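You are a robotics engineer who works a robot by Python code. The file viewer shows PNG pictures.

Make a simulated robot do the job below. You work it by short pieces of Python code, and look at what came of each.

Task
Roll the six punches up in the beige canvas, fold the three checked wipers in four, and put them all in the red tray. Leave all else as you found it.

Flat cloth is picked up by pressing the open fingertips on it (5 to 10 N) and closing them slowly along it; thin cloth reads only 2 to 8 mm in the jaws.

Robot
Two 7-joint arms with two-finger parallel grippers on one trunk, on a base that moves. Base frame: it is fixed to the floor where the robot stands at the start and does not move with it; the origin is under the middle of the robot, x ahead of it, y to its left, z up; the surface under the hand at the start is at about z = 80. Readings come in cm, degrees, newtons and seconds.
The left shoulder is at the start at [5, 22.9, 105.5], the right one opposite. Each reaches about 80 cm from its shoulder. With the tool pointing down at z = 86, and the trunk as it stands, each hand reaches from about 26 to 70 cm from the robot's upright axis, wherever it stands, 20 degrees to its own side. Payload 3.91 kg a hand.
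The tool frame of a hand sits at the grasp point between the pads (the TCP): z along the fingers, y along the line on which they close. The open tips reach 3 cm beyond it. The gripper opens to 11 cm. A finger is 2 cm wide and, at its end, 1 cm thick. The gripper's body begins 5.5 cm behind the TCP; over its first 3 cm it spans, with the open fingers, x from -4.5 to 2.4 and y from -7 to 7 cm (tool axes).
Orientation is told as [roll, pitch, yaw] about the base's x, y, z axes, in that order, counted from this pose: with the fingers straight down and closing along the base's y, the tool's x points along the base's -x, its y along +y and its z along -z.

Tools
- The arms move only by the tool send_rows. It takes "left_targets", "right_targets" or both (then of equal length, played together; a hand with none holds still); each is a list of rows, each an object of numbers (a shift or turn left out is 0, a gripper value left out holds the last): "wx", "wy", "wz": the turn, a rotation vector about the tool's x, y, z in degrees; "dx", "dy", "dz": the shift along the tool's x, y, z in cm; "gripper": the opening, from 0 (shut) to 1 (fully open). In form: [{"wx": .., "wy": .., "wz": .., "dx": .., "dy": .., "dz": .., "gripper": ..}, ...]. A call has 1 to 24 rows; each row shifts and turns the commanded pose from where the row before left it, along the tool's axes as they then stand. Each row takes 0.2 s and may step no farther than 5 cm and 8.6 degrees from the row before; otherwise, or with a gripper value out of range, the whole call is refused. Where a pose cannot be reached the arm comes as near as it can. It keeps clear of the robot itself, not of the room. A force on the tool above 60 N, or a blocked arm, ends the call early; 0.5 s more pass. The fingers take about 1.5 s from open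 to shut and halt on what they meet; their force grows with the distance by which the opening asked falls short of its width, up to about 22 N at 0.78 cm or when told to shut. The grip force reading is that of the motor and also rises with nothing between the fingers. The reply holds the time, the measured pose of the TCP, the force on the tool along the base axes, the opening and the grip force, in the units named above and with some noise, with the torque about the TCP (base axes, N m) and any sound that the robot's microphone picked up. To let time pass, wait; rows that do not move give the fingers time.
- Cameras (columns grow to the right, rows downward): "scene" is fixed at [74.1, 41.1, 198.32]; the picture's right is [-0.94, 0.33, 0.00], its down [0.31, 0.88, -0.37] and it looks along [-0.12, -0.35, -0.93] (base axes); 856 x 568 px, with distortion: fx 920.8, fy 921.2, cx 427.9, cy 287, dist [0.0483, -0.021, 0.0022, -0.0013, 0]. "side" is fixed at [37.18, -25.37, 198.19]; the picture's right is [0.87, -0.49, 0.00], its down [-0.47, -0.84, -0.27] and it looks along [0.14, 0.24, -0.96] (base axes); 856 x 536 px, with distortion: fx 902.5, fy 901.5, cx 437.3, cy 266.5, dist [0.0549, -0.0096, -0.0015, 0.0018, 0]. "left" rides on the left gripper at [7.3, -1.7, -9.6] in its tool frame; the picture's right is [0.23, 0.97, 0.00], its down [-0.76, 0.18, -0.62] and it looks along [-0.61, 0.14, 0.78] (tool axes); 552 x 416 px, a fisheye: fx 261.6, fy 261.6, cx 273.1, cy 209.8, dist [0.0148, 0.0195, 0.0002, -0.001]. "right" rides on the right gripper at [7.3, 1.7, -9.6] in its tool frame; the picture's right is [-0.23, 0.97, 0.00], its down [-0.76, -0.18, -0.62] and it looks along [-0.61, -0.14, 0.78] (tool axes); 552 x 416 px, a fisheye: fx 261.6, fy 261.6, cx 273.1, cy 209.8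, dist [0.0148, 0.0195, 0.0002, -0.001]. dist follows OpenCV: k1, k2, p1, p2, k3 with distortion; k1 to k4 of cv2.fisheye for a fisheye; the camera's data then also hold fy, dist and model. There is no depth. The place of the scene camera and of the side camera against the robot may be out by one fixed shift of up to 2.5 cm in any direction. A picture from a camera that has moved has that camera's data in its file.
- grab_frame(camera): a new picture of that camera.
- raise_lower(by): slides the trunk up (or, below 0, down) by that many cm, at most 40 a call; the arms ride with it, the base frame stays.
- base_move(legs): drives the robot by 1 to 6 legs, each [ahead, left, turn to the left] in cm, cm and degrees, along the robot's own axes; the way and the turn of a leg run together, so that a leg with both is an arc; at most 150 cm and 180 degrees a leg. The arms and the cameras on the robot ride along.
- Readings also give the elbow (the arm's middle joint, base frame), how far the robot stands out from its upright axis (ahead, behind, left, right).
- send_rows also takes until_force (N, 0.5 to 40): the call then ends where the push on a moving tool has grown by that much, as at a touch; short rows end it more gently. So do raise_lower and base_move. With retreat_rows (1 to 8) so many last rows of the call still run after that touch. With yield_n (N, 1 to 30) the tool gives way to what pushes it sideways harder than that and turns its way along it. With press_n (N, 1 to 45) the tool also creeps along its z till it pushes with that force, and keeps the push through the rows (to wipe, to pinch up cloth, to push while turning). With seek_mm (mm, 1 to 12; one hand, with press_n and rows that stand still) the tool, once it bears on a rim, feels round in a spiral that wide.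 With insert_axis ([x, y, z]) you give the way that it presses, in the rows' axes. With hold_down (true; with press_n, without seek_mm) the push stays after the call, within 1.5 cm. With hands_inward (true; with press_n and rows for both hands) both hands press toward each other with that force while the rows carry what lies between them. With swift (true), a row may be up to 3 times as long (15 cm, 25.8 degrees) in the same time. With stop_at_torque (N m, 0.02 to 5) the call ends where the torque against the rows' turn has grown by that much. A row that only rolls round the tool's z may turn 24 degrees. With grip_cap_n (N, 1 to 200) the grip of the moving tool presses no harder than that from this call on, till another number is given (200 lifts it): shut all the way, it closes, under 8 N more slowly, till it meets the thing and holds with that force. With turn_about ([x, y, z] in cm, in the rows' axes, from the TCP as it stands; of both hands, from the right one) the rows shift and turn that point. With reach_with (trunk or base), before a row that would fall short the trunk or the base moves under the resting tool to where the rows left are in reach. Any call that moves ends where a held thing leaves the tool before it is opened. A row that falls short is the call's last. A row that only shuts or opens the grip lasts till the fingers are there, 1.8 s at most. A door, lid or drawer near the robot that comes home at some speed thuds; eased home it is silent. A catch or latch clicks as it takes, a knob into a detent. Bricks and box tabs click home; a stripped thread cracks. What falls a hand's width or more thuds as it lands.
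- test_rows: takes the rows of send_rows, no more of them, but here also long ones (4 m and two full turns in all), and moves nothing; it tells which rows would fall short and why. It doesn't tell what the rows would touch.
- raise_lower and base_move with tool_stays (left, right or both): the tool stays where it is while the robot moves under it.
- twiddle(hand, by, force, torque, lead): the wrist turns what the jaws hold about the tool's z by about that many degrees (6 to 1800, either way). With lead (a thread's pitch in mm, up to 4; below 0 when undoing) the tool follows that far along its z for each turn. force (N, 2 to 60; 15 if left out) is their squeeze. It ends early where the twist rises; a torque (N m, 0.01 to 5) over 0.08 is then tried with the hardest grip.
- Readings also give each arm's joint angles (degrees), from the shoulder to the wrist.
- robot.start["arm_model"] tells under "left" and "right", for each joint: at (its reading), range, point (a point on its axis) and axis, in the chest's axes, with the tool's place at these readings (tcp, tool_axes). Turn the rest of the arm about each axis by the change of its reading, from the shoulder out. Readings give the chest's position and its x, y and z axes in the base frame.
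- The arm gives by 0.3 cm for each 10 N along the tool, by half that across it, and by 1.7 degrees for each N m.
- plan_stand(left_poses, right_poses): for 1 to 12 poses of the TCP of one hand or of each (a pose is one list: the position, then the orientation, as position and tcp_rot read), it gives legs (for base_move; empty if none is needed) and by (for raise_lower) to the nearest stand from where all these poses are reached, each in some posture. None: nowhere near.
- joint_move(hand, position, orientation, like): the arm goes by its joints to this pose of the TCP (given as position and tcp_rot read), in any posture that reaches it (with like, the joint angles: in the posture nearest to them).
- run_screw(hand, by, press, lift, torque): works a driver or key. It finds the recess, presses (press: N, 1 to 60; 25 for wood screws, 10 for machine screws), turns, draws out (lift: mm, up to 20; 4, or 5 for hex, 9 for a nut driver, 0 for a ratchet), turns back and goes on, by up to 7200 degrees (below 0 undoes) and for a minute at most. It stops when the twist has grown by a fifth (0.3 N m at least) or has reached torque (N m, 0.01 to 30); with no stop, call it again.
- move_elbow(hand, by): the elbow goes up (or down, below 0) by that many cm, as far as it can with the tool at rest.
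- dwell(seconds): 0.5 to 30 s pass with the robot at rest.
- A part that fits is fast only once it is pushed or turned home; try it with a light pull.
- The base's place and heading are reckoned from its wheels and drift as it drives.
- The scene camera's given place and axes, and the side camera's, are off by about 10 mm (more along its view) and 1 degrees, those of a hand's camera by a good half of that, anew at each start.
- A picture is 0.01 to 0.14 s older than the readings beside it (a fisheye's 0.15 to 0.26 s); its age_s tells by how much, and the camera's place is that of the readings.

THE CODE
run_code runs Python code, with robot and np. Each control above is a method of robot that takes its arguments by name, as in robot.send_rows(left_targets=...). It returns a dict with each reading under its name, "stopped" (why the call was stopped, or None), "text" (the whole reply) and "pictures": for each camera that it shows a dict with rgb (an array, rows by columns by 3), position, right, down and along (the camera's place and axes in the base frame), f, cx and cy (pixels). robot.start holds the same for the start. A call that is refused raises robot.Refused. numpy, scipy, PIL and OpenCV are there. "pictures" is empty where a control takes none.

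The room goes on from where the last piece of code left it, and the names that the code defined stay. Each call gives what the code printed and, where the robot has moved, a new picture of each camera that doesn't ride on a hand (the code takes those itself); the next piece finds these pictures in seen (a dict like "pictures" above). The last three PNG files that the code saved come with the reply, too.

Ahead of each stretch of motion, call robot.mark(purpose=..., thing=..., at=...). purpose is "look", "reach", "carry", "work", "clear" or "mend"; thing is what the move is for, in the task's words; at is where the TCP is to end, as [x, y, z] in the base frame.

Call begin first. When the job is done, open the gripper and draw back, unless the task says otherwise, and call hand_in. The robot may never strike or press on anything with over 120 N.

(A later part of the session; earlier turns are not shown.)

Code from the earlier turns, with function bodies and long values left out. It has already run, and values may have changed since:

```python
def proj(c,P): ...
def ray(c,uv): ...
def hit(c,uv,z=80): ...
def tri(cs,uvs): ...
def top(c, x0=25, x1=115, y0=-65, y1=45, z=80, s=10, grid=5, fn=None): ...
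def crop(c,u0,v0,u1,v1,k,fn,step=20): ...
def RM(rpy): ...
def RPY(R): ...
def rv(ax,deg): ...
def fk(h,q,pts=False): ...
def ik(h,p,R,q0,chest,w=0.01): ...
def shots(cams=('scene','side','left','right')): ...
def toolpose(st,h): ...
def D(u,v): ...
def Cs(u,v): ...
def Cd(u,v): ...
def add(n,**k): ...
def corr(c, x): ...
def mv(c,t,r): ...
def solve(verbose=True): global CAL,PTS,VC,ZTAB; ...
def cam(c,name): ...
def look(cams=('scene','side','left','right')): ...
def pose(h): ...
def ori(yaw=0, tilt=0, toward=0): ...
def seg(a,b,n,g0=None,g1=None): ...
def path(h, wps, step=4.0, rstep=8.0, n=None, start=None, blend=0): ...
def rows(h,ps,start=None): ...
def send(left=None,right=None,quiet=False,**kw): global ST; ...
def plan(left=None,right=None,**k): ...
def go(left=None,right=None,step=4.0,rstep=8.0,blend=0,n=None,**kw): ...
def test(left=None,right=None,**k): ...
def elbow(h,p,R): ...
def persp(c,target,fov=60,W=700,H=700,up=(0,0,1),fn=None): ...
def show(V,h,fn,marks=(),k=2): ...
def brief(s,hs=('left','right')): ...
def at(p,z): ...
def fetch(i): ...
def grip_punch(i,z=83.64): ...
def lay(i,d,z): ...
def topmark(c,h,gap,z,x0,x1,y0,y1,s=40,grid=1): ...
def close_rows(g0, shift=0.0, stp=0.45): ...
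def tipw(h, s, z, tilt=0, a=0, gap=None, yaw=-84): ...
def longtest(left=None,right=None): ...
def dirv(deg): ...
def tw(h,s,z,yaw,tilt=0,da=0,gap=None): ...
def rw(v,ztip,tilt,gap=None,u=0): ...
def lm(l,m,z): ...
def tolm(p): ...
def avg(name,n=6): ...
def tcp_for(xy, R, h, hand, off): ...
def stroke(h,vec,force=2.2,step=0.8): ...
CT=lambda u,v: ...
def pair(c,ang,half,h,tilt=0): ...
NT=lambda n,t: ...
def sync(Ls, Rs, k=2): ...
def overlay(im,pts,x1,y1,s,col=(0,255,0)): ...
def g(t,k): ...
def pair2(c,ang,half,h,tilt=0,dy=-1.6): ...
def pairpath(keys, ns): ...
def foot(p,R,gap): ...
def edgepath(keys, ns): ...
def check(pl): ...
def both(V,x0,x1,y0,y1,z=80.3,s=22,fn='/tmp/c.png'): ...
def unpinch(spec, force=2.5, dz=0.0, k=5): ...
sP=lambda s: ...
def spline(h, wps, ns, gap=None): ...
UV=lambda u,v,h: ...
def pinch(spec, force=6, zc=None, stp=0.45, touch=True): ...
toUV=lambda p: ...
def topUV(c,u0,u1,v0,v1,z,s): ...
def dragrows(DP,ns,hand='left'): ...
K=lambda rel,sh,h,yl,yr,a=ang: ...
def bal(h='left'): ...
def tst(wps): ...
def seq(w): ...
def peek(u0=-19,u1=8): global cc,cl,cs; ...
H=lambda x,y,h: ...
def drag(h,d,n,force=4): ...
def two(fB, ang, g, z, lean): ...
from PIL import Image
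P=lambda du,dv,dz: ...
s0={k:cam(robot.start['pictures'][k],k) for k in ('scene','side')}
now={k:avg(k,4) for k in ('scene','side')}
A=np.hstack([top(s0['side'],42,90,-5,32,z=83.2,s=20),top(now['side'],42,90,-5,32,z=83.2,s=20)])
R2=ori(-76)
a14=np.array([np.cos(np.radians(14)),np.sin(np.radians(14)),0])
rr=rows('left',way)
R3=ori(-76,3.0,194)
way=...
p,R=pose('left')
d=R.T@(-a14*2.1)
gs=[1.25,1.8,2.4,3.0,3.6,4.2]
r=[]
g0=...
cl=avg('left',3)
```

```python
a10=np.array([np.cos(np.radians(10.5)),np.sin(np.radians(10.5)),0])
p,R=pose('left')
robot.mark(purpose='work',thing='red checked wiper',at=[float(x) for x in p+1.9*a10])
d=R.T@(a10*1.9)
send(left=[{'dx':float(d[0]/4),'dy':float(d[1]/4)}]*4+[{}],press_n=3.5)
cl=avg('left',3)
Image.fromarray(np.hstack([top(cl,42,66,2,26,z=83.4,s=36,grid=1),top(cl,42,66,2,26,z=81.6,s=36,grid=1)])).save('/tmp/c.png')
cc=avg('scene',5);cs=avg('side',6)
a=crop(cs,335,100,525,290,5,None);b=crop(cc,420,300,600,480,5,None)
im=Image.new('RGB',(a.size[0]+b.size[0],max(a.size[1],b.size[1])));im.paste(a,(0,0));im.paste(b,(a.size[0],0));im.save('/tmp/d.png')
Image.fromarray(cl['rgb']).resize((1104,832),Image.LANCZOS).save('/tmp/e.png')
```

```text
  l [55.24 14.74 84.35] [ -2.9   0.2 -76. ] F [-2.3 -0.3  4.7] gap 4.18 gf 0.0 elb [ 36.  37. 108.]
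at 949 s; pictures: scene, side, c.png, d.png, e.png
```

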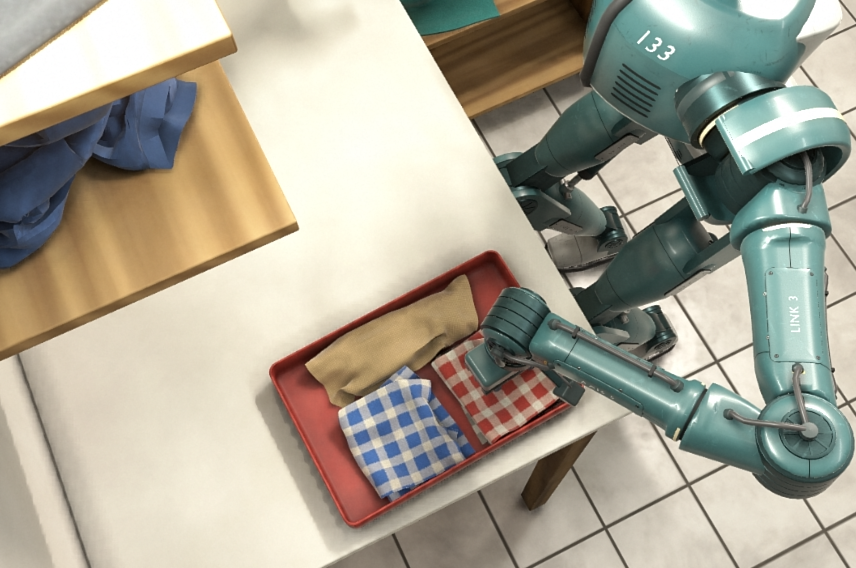

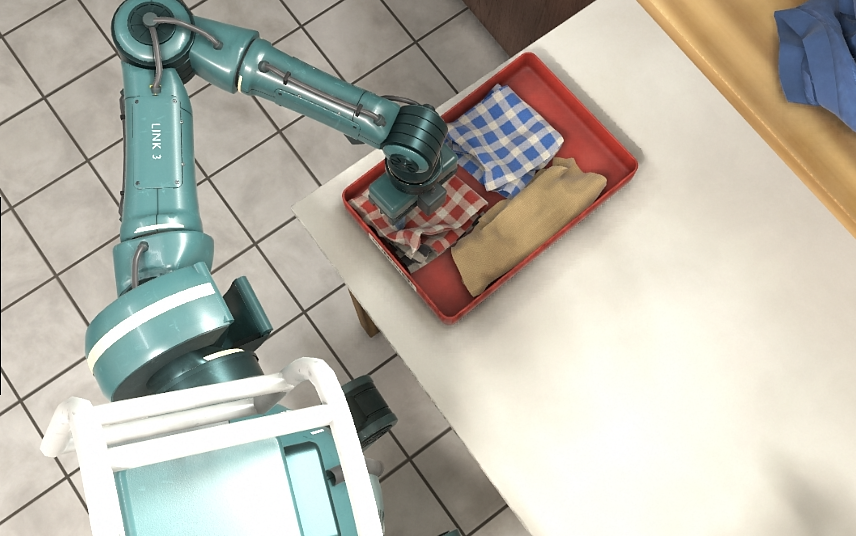

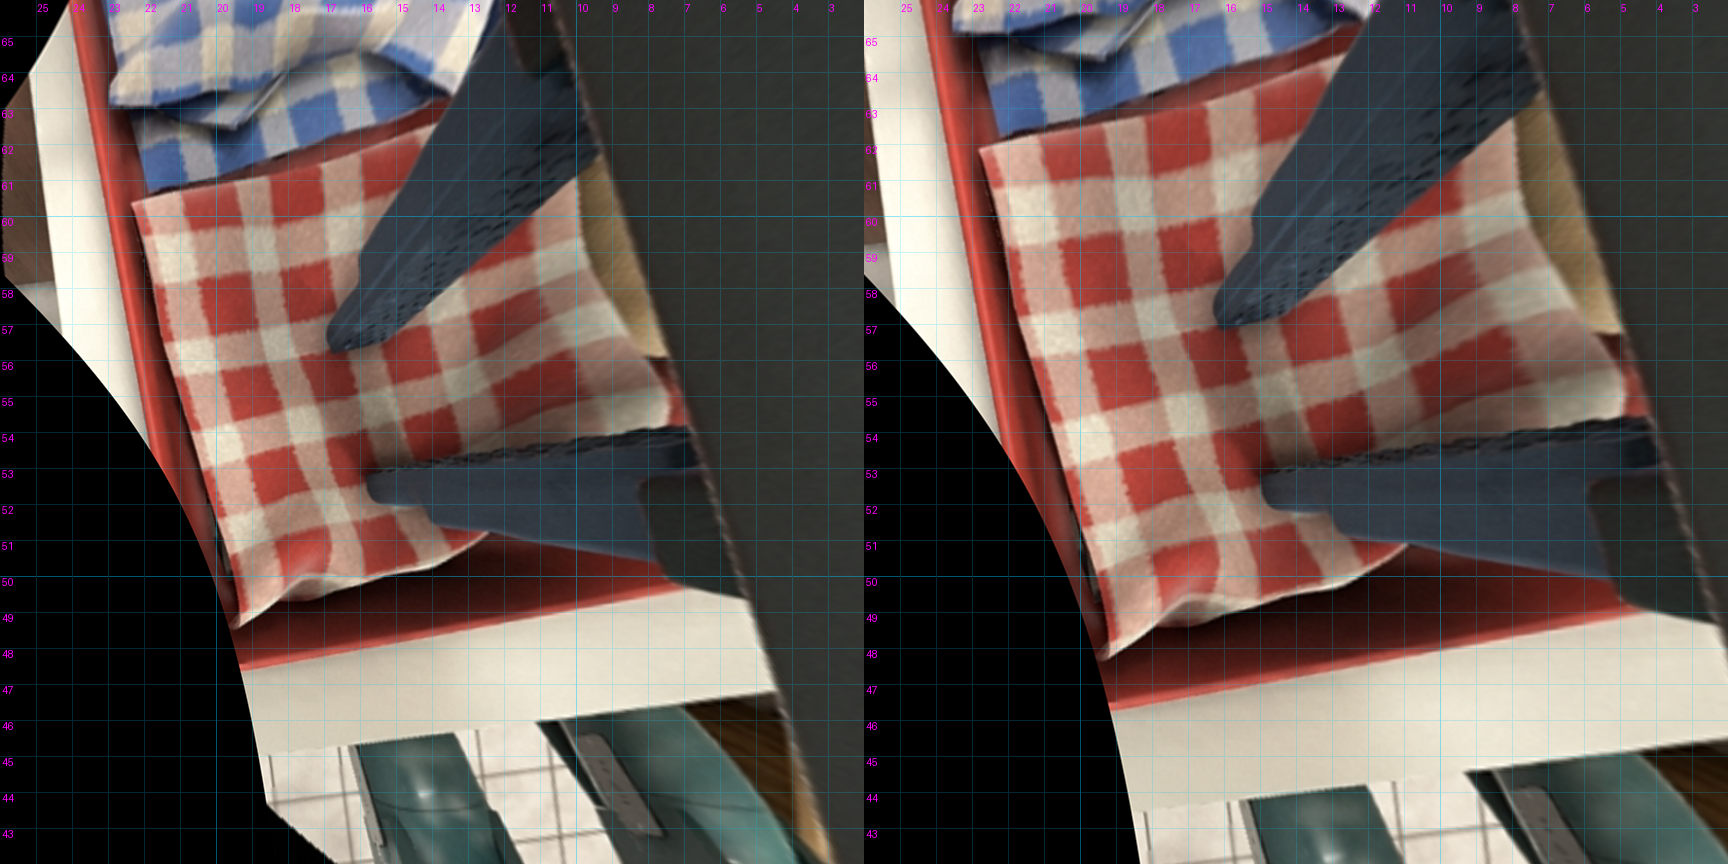

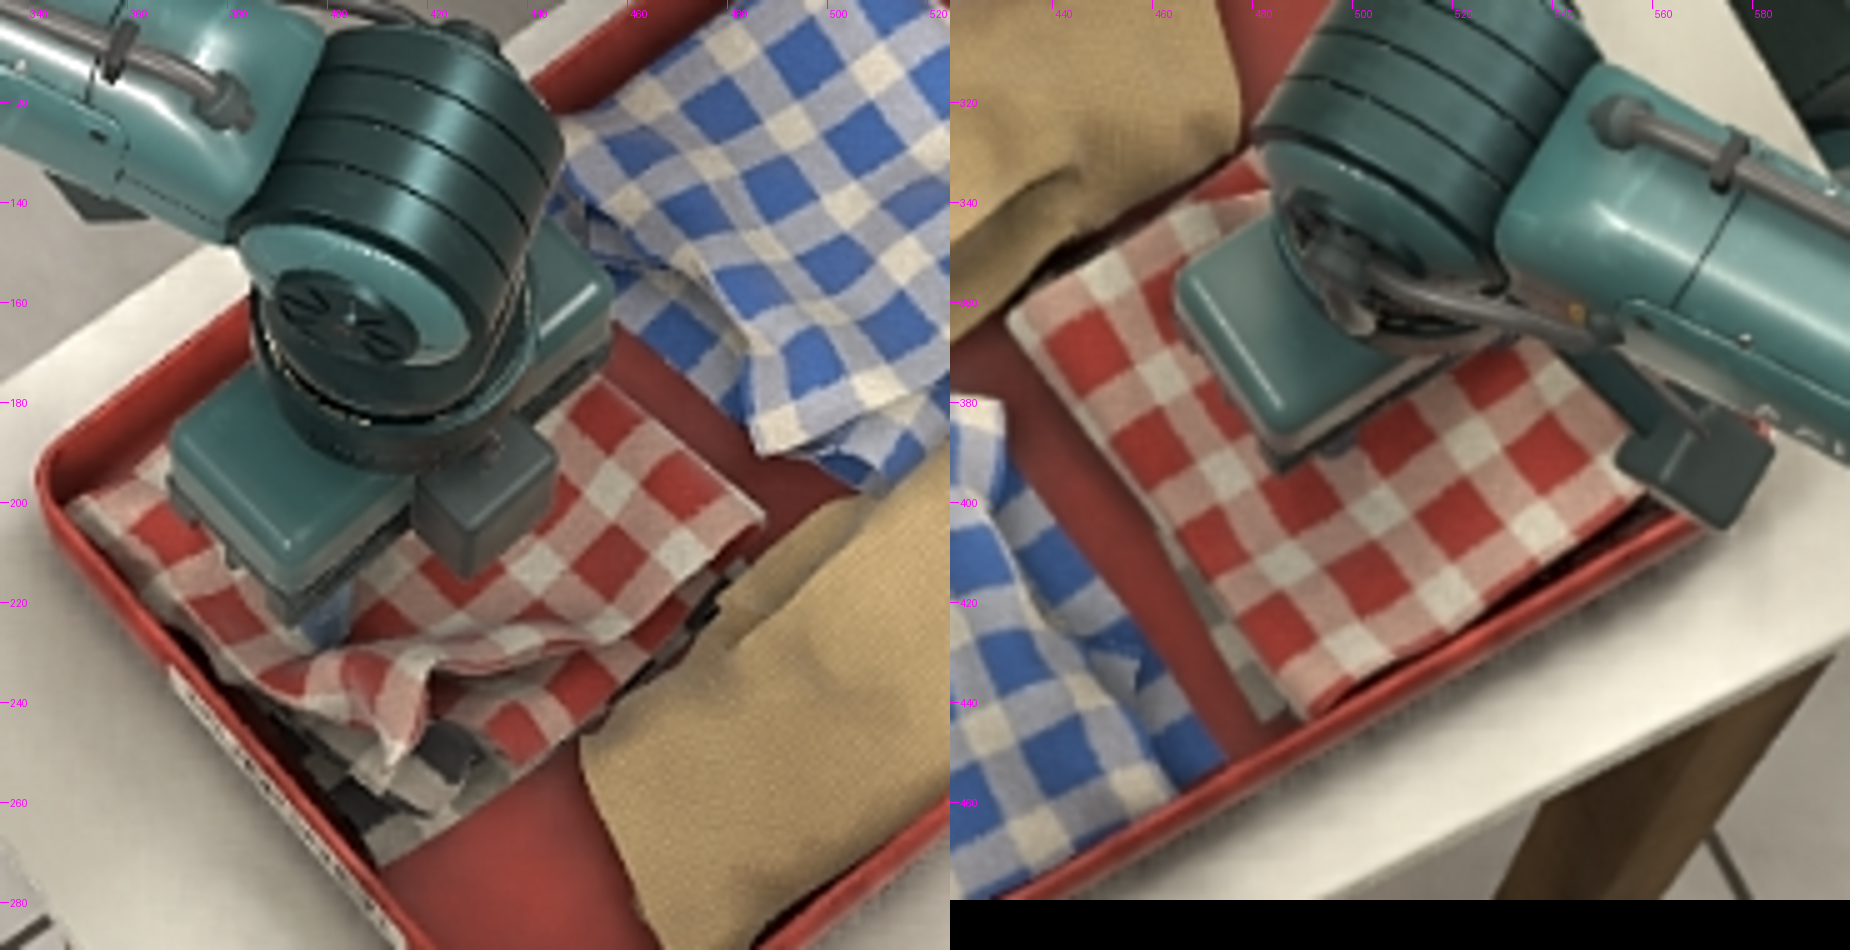

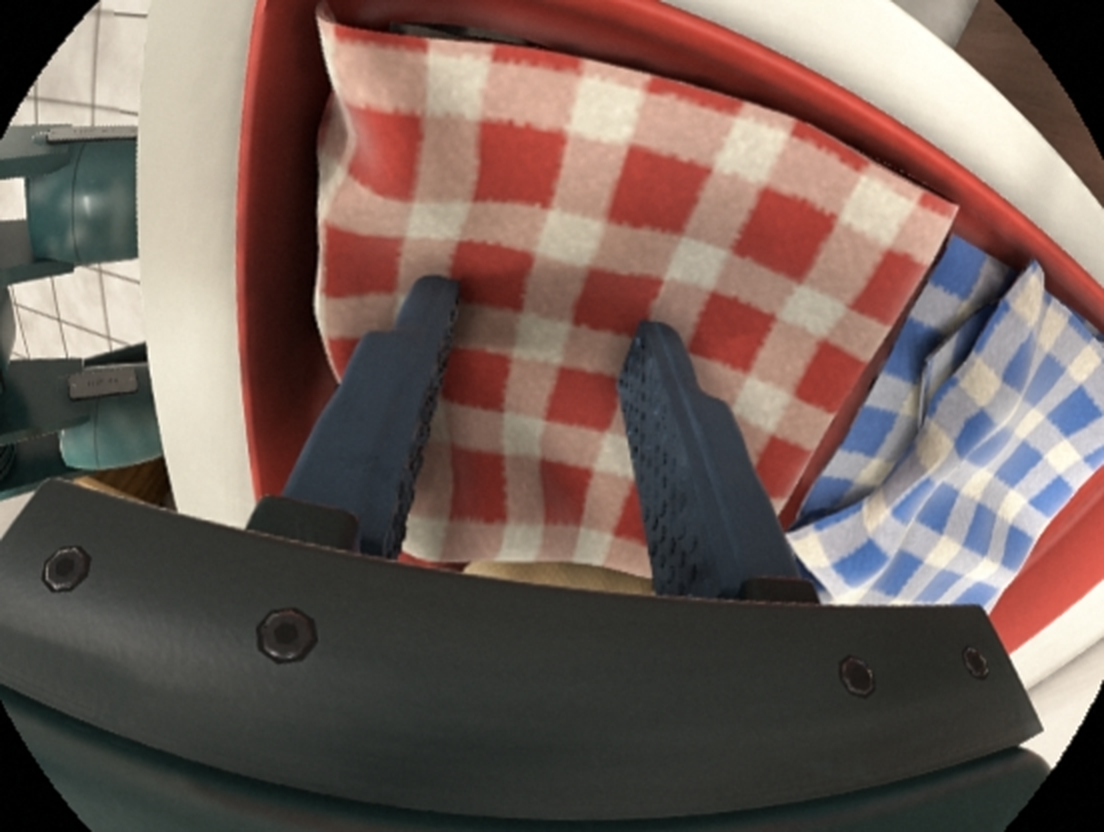

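```python
p,R=pose('left')
robot.mark(purpose='clear',thing='red checked wiper',at=[float(p[0]),float(p[1]),90.5])
way=[(p+np.array([0,0,z]),R,None) for z in (0.5,1.5,3.0,4.8,6.2)]
send(left=rows('left',way))
cl=avg('left',3)
Image.fromarray(np.hstack([top(cl,44,68,2,26,z=82,s=36,grid=0),top(avg('side',5),44,68,2,26,z=82,s=36,grid=0)])).save('/tmp/c.png')
cc=avg('scene',5);cs=avg('side',6)
a=crop(cs,335,100,525,290,5,None);b=crop(cc,420,300,600,480,5,None)
im=Image.new('RGB',(a.size[0]+b.size[0],max(a.size[1],b.size[1])));im.paste(a,(0,0));im.paste(b,(a.size[0],0));im.save('/tmp/d.png')
Image.fromarray(cl['rgb']).resize((1104,832),Image.LANCZOS).save('/tmp/e.png')
```

```text
l [55.2  14.76 90.43] [ -2.9   0.1 -76. ] F [-0.6 -0.4 -0.4] gap 4.22 gf 0.1 elb [ 35.  37. 109.]
at 950 s; pictures: scene, side, c.png, d.png, e.png
```

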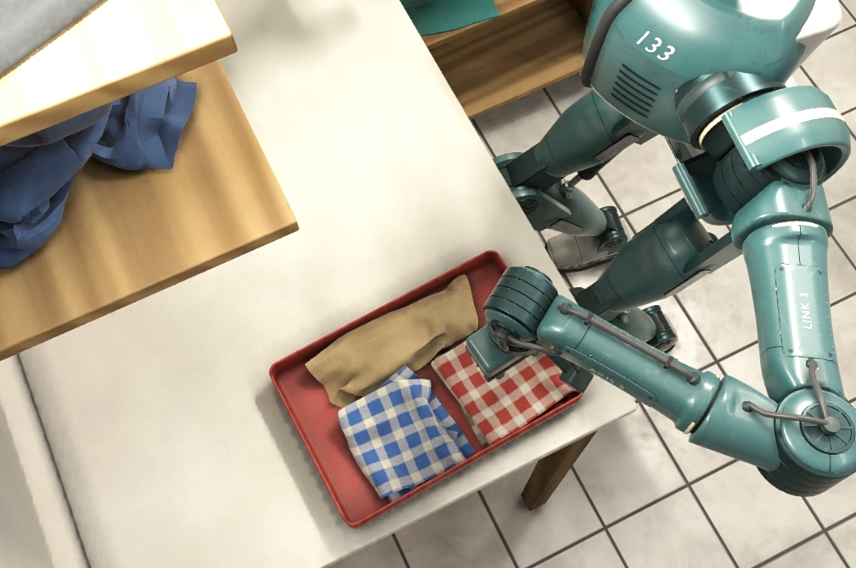

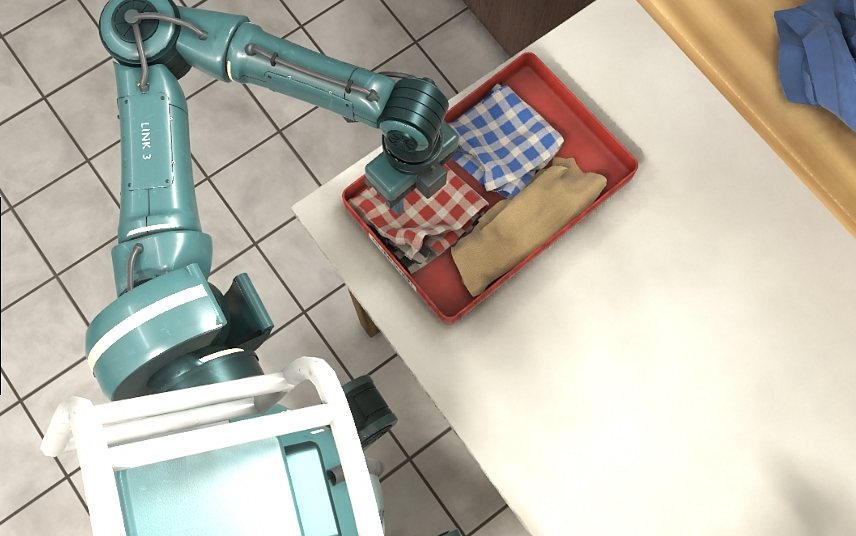

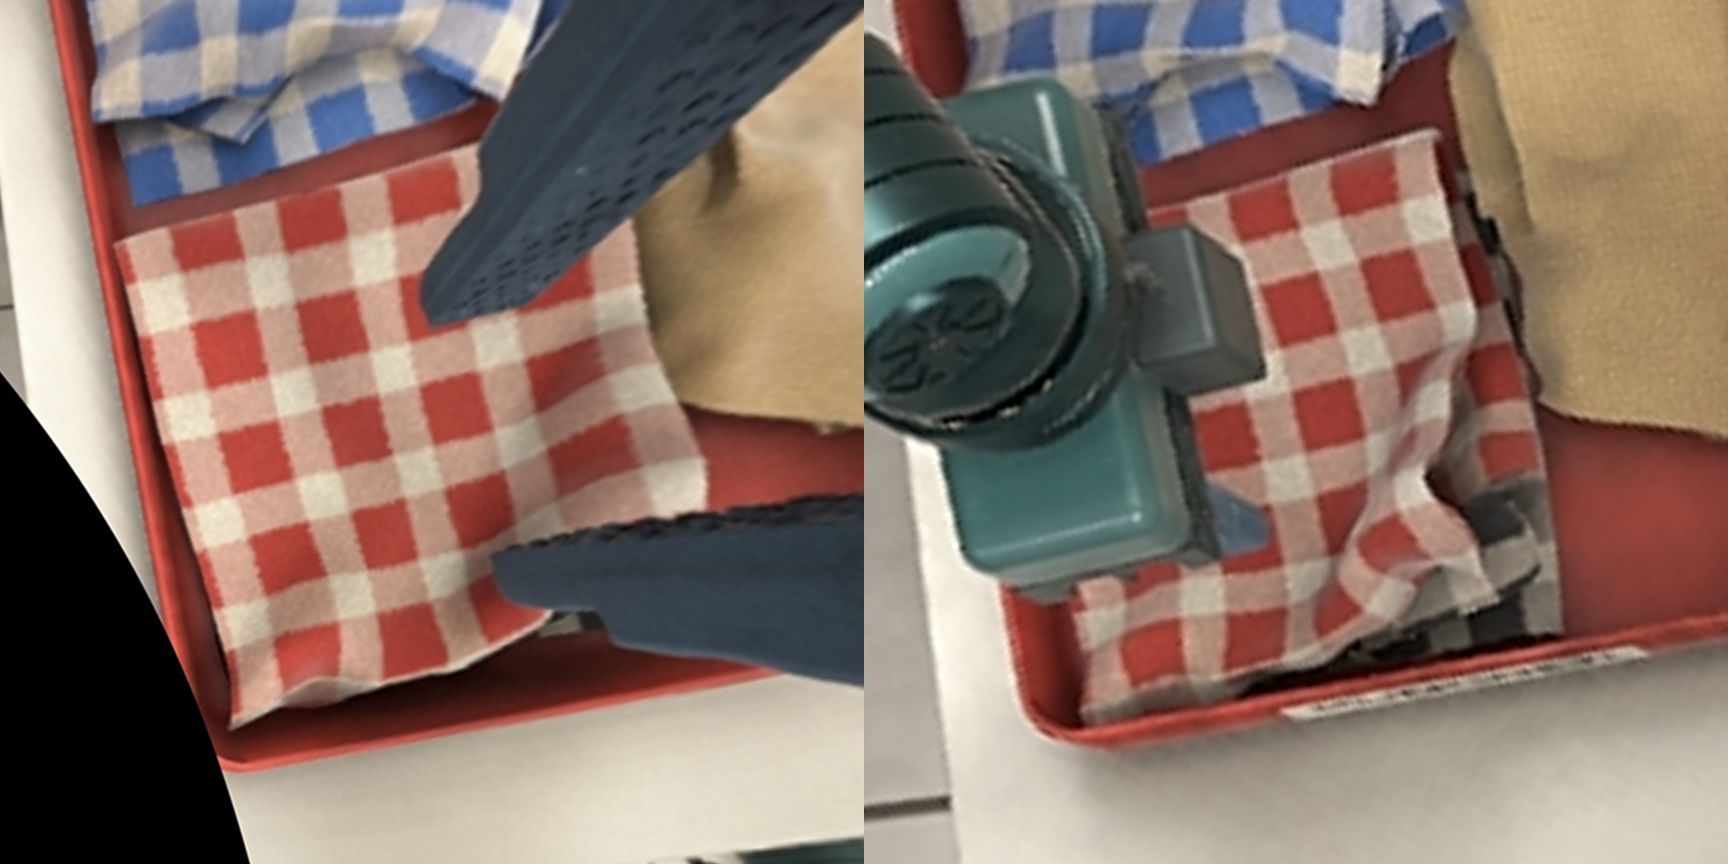

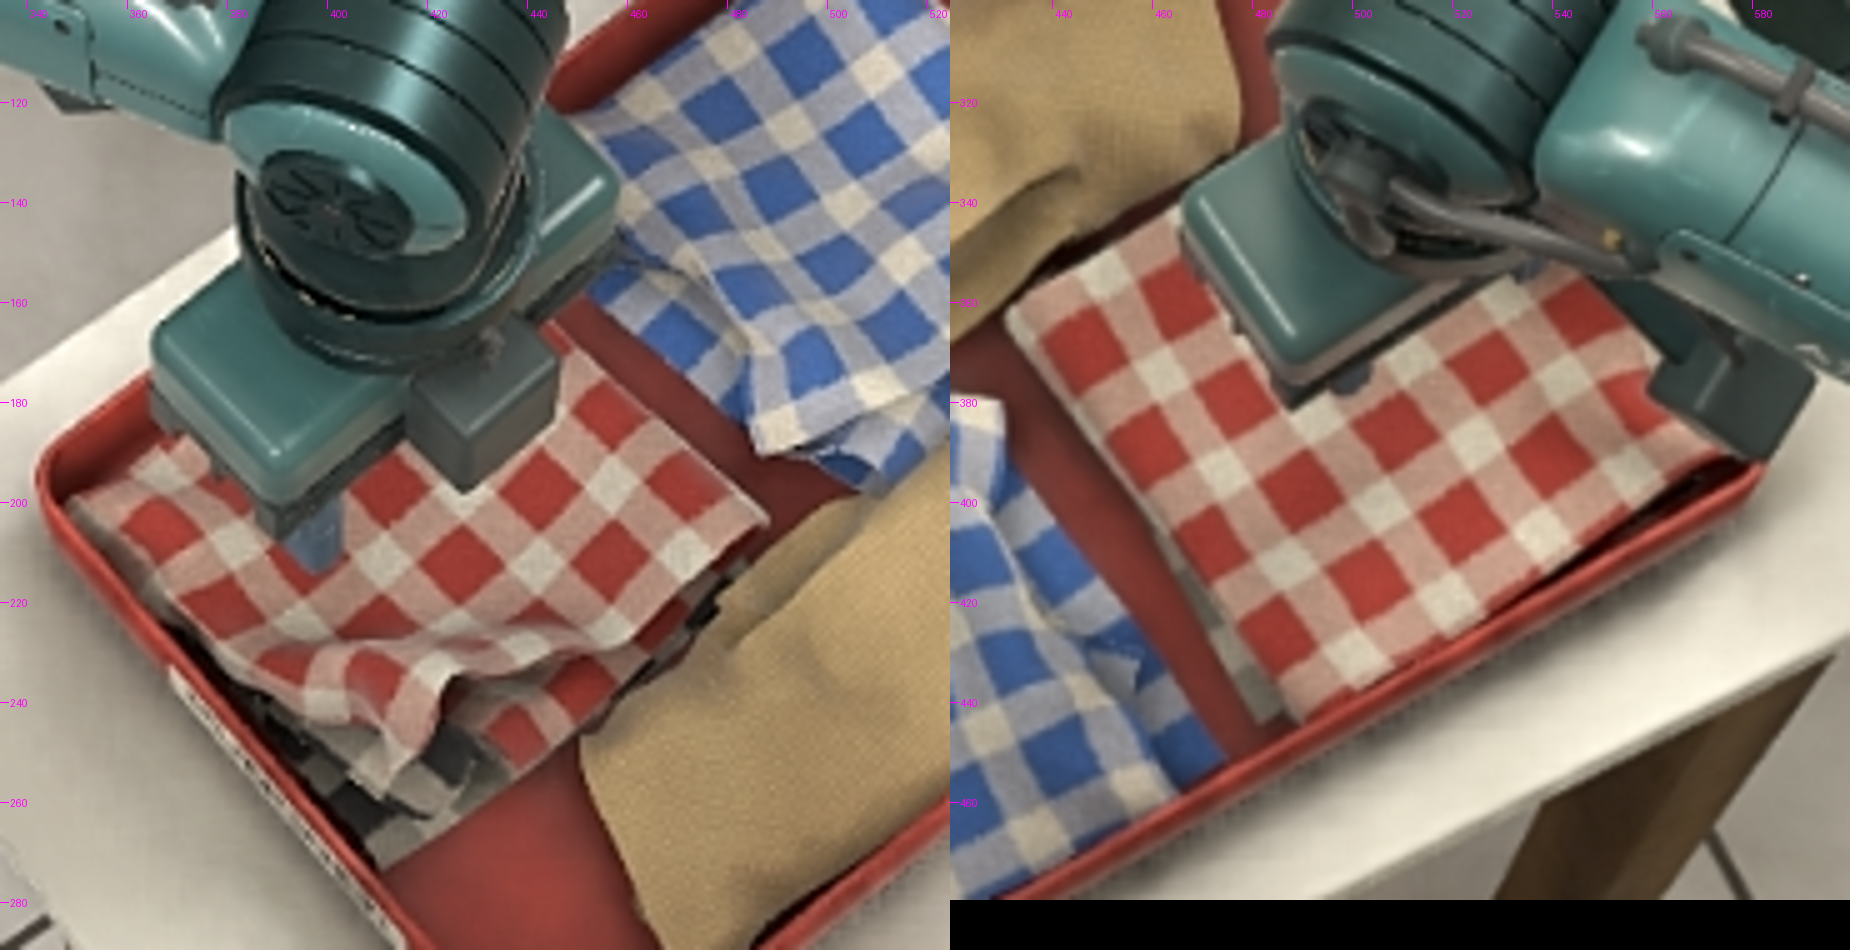

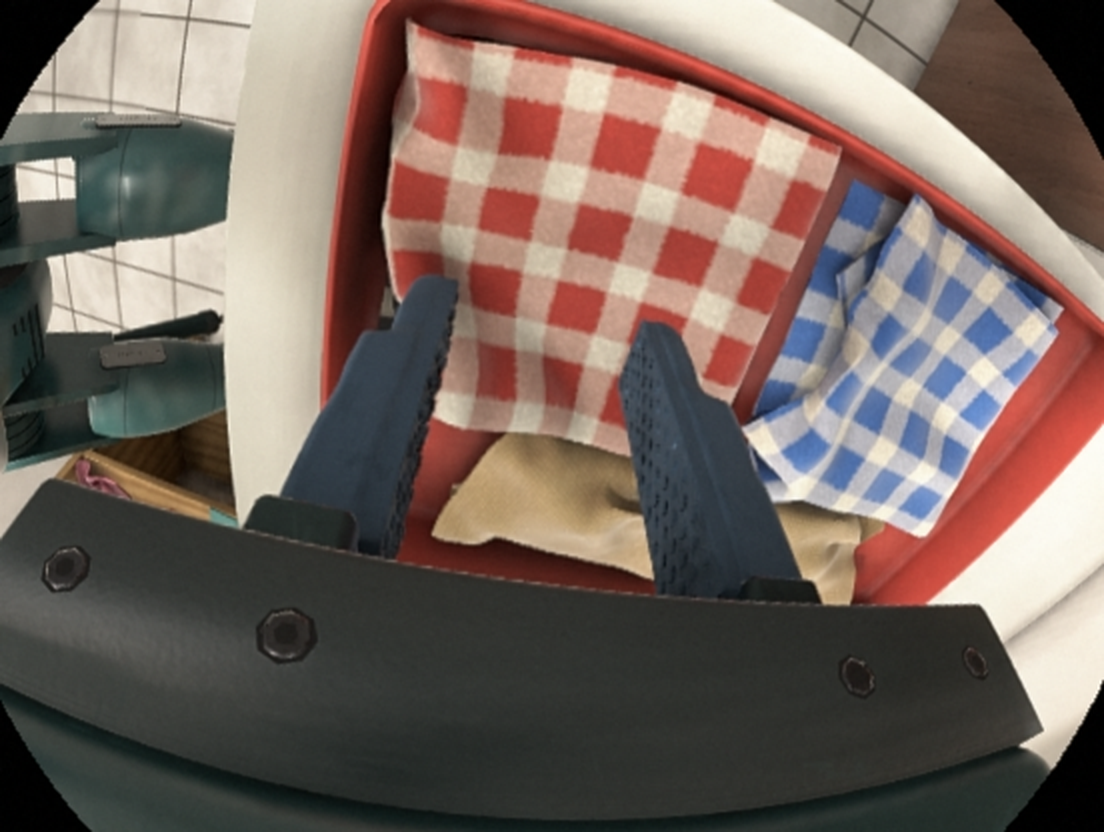

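```python
R2=ori(-78)
robot.mark(purpose='work',thing='red checked wiper',at=[53.0,9.6,84.7])
way=[(np.array([55.9,14.3,89.3]),R2,3.0),(np.array([56.6,13.8,87.8]),R2,2.0),(np.array([56.7,13.2,86.5]),R2,1.4),(np.array([56.2,12.4,85.8]),R2,1.4),(np.array([55.4,11.6,85.55]),R2,1.4),(np.array([54.6,10.8,85.45]),R2,1.4),(np.array([53.9,10.2,85.35]),R2,1.4),(np.array([53.3,9.7,85.2]),R2,1.4),(np.array([53.1,9.55,84.8]),R2,1.4),(np.array([53.1,9.55,84.35]),R2,1.4)]
rr=rows('left',way);check({'left':rr})
send(left=rr,until_force=2.5)
cl=avg('left',3)
cc=avg('scene',5);cs=avg('side',6)
Image.fromarray(np.hstack([top(cl,44,68,2,26,z=82,s=36,grid=0),top(cs,44,68,2,26,z=82,s=36,grid=0)])).save('/tmp/c.png')
Image.fromarray(cl['rgb']).resize((1104,832),Image.LANCZOS).save('/tmp/e.png')
```

```text
every row is in reach
  l [53.1   9.56 84.51] [  0.2   0.  -78.2] F [-0.2 -0.1  1.3] gap 1.41 gf 0.0 elb [ 39.  36. 108.]
  ! stopped in row 10 (left hand): the force on the tool changed by as much as was asked; the commanded pose now lies on the row's line, as far along as the tool got ["stopped in row 10 (left hand): the force on the tool changed by as much as was asked; the commanded pose now lies on the row's line, as far along as the tool got"]
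at 955 s; pictures: scene, side, c.png, e.png
```

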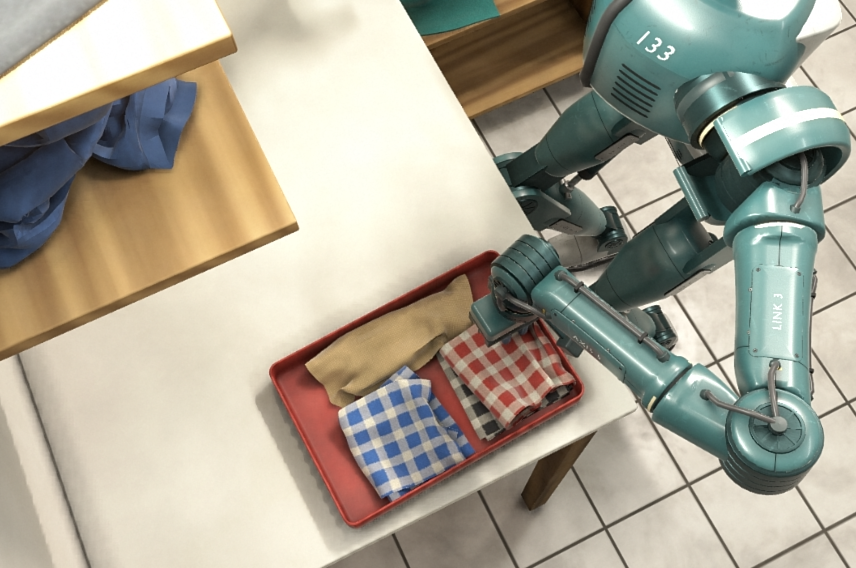

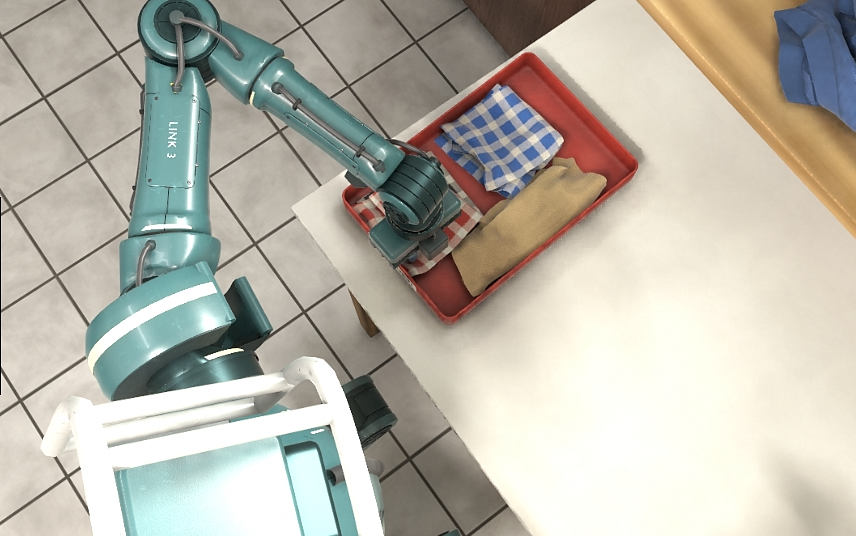

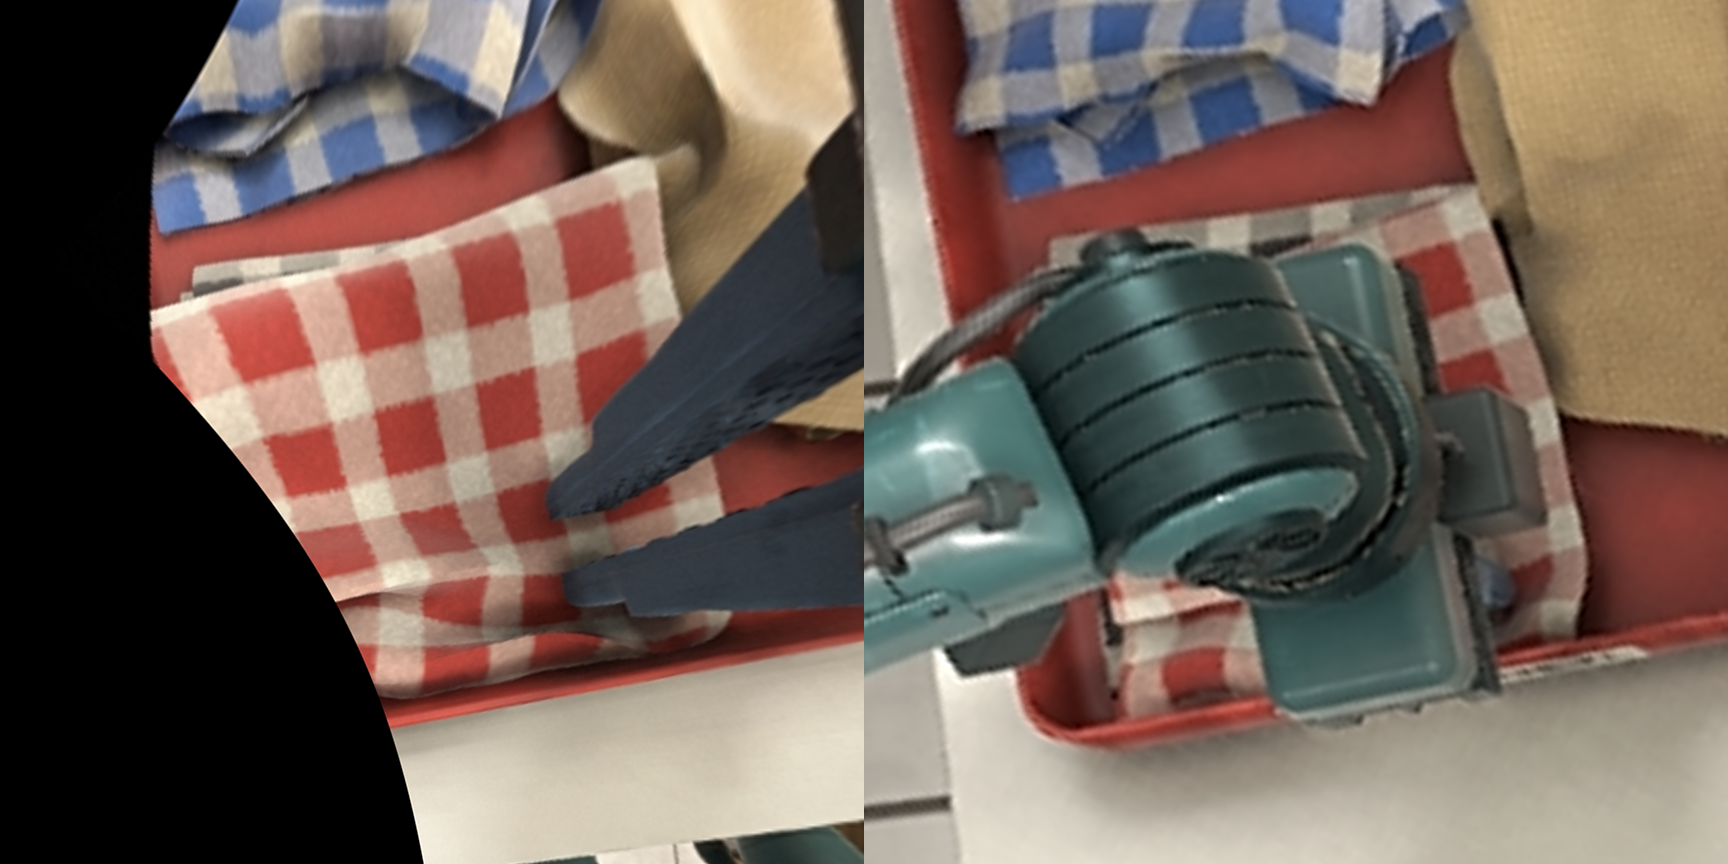

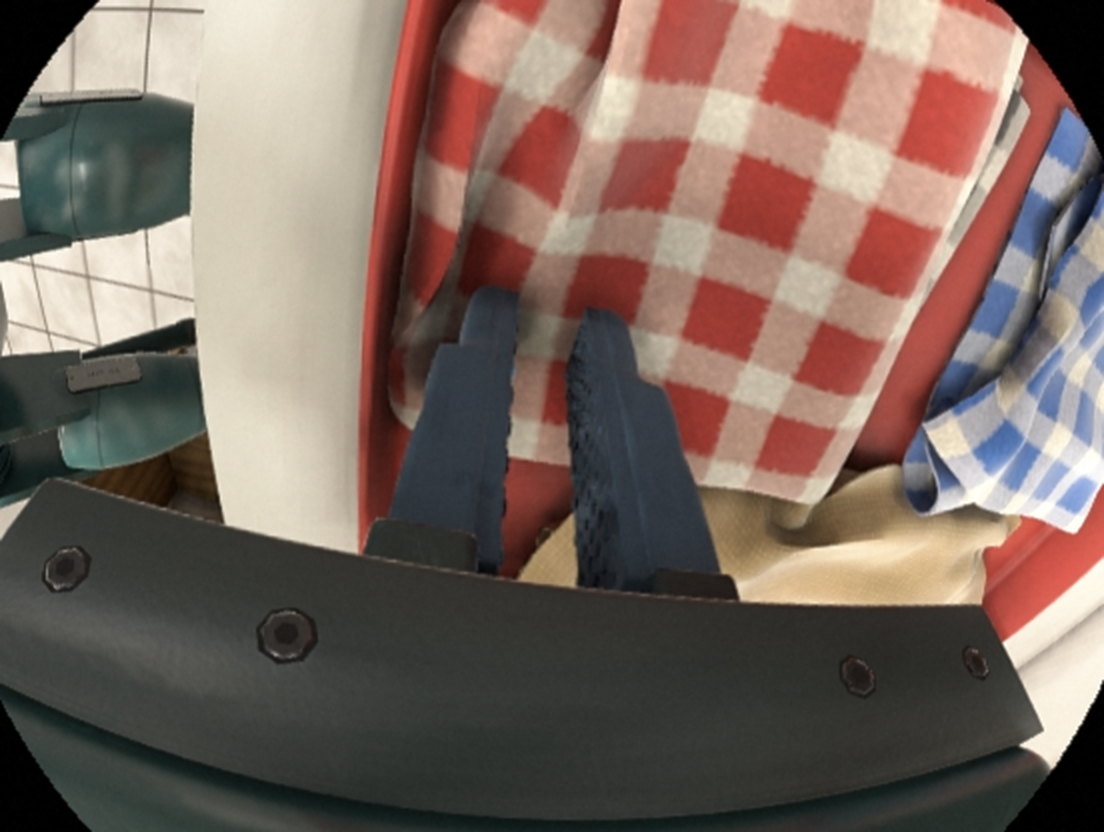

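```python
a=crop(cs,335,100,525,290,5,None);b=crop(cc,420,290,600,470,5,None)
im=Image.new('RGB',(a.size[0]+b.size[0],max(a.size[1],b.size[1])));im.paste(a,(0,0));im.paste(b,(a.size[0],0));im.save('/tmp/d.png')
Image.fromarray(np.hstack([top(cc,44,68,2,26,z=82,s=36,grid=1),top(cl,44,68,2,26,z=82.5,s=36,grid=1)])).save('/tmp/c.png')
```

```text
at 955 s; pictures: d.png, c.png
```

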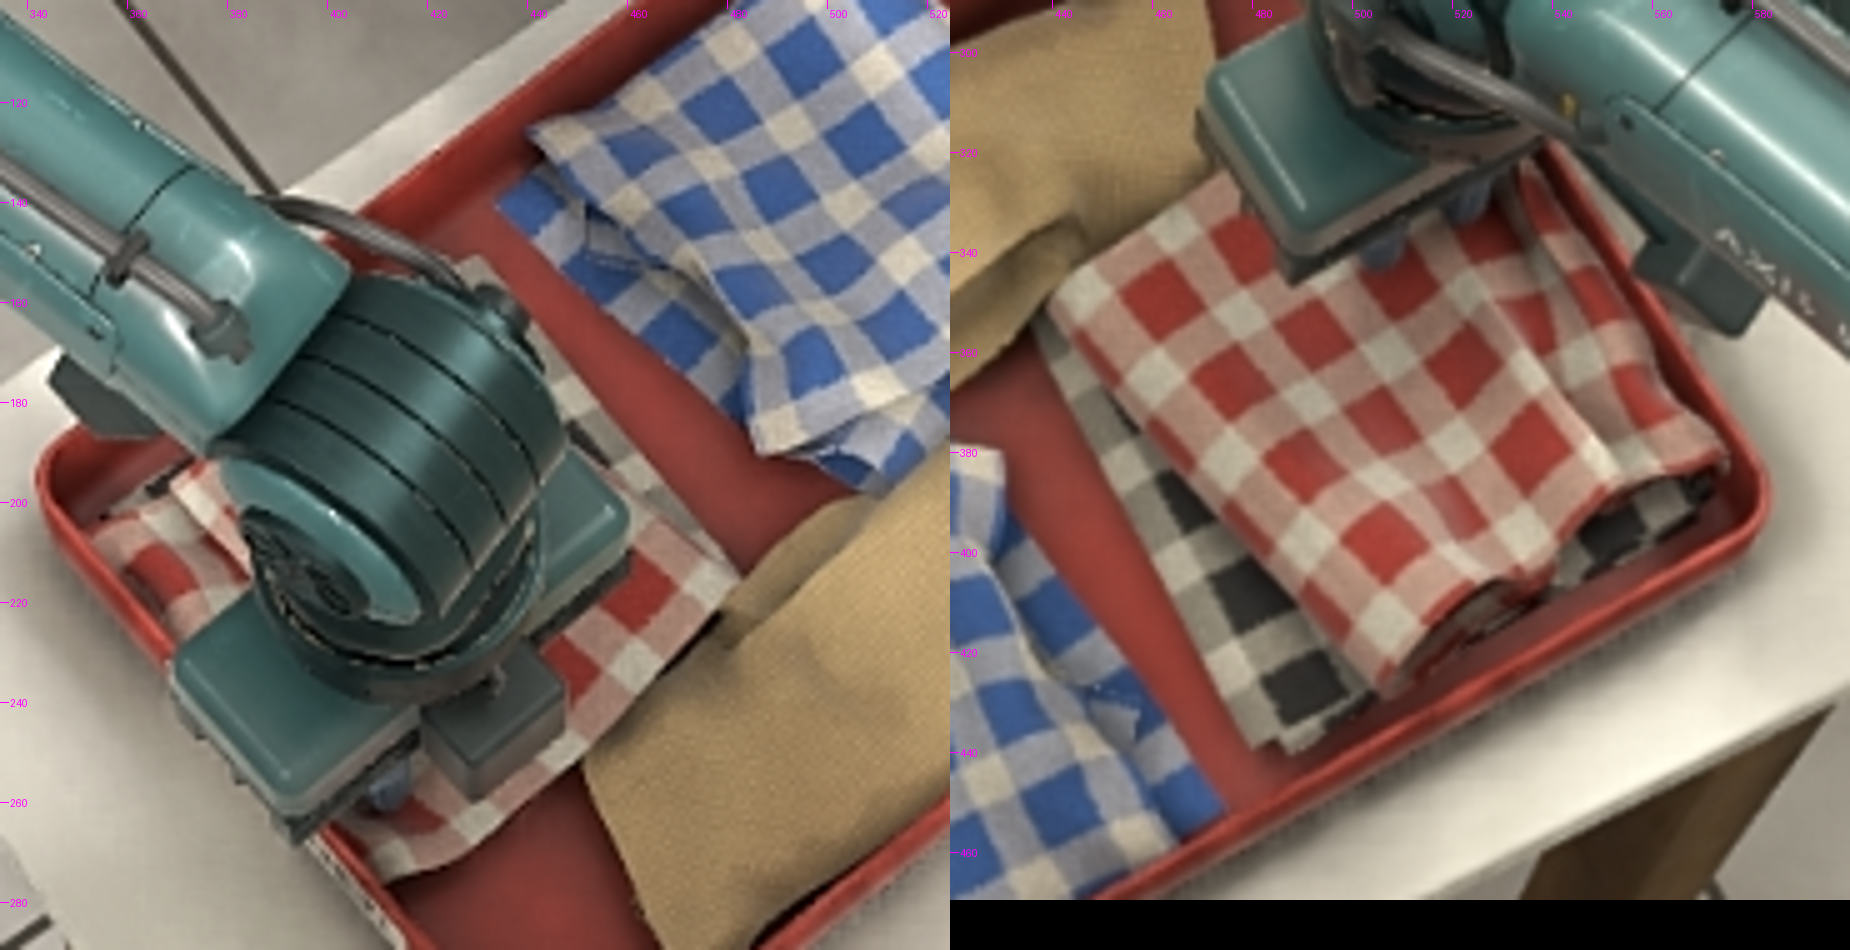

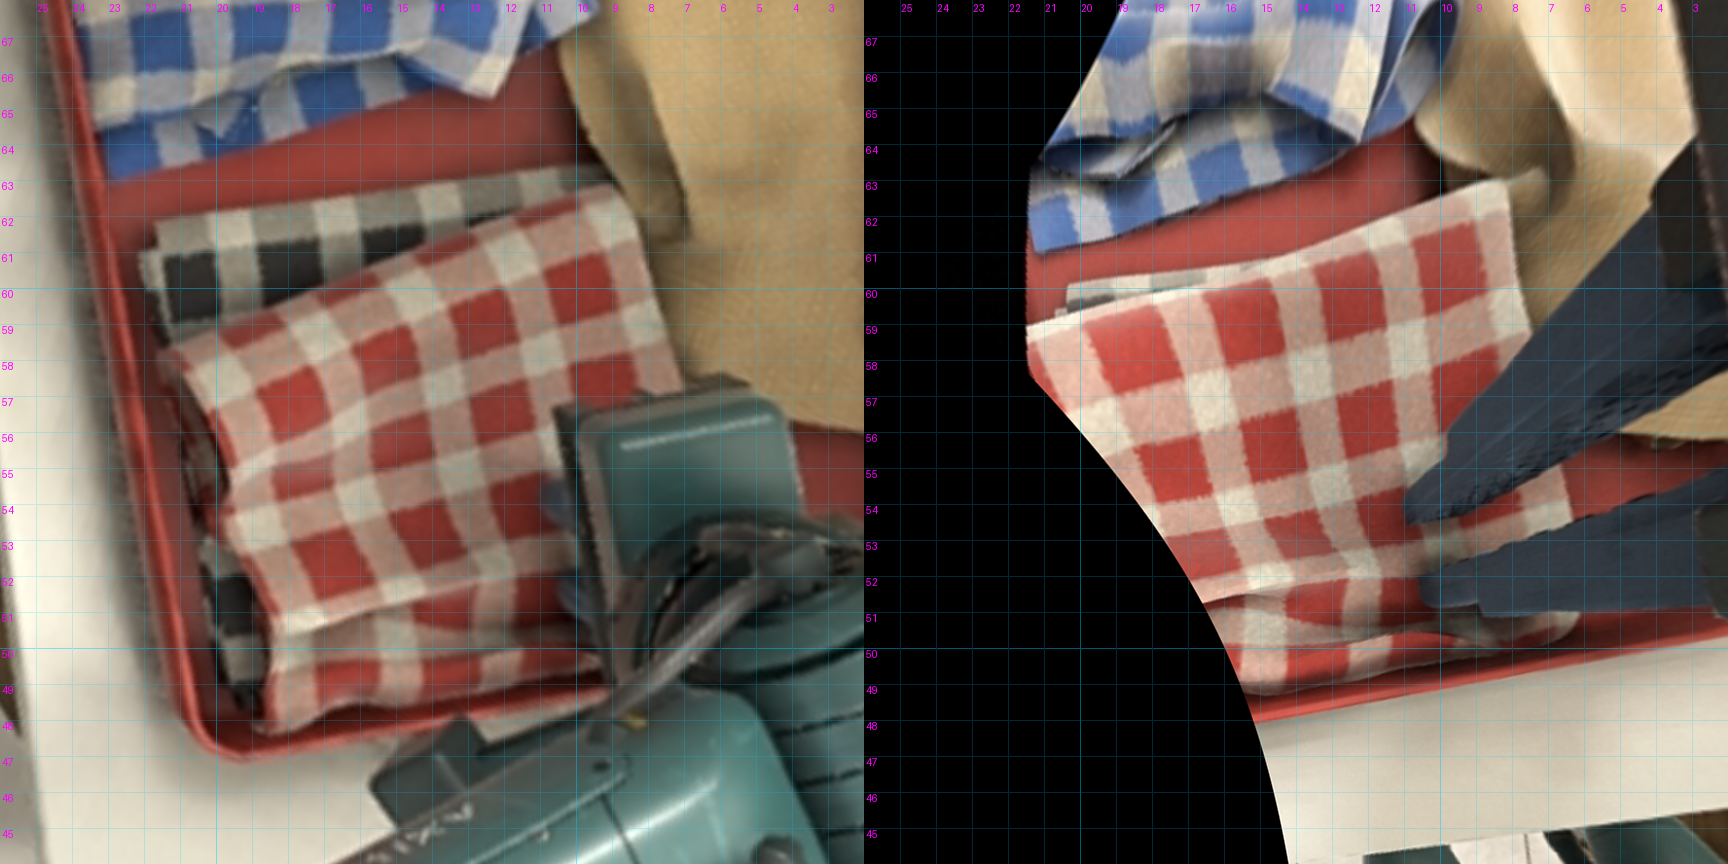

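```python
R2=ori(-78)
robot.mark(purpose='mend',thing='red checked wiper',at=[59.0,16.6,85.0])
way=[(np.array([53.15,9.6,85.6]),R2,1.4),(np.array([53.4,10.2,87.2]),R2,1.4),(np.array([54.4,12.2,88.0]),R2,1.6),(np.array([55.6,14.6,88.0]),R2,1.8),(np.array([56.2,15.8,87.0]),R2,1.8),(np.array([56.3,16.0,85.8]),R2,1.8),(np.array([56.4,16.05,85.05]),R2,1.8)]
way+=[(np.array([56.4,16.05,85.0])+a10*t,R2,1.8) for t in (0.5,1.2,1.9,2.6)]
rr=rows('left',way);check({'left':rr})
send(left=rr)
def views():
    global cl,cc,cs
    cl=avg('left',3);cc=avg('scene',5);cs=avg('side',6)
    Image.fromarray(np.hstack([top(cl,44,68,2,26,z=82,s=26,grid=0),top(cs,44,68,2,26,z=82,s=26,grid=0),top(cc,44,68,2,26,z=82,s=26,grid=0)])).save('/tmp/c.png')
    Image.fromarray(cl['rgb']).resize((1104,832),Image.LANCZOS).save('/tmp/e.png')
views()
```

```text
every row is in reach
  l [58.99 16.55 84.9 ] [  0.1   0.  -78.2] F [-0.8 -0.2 -0.1] gap 1.81 gf 0.1 elb [ 37.  36. 108.]
at 958 s; pictures: scene, side, c.png, e.png
```

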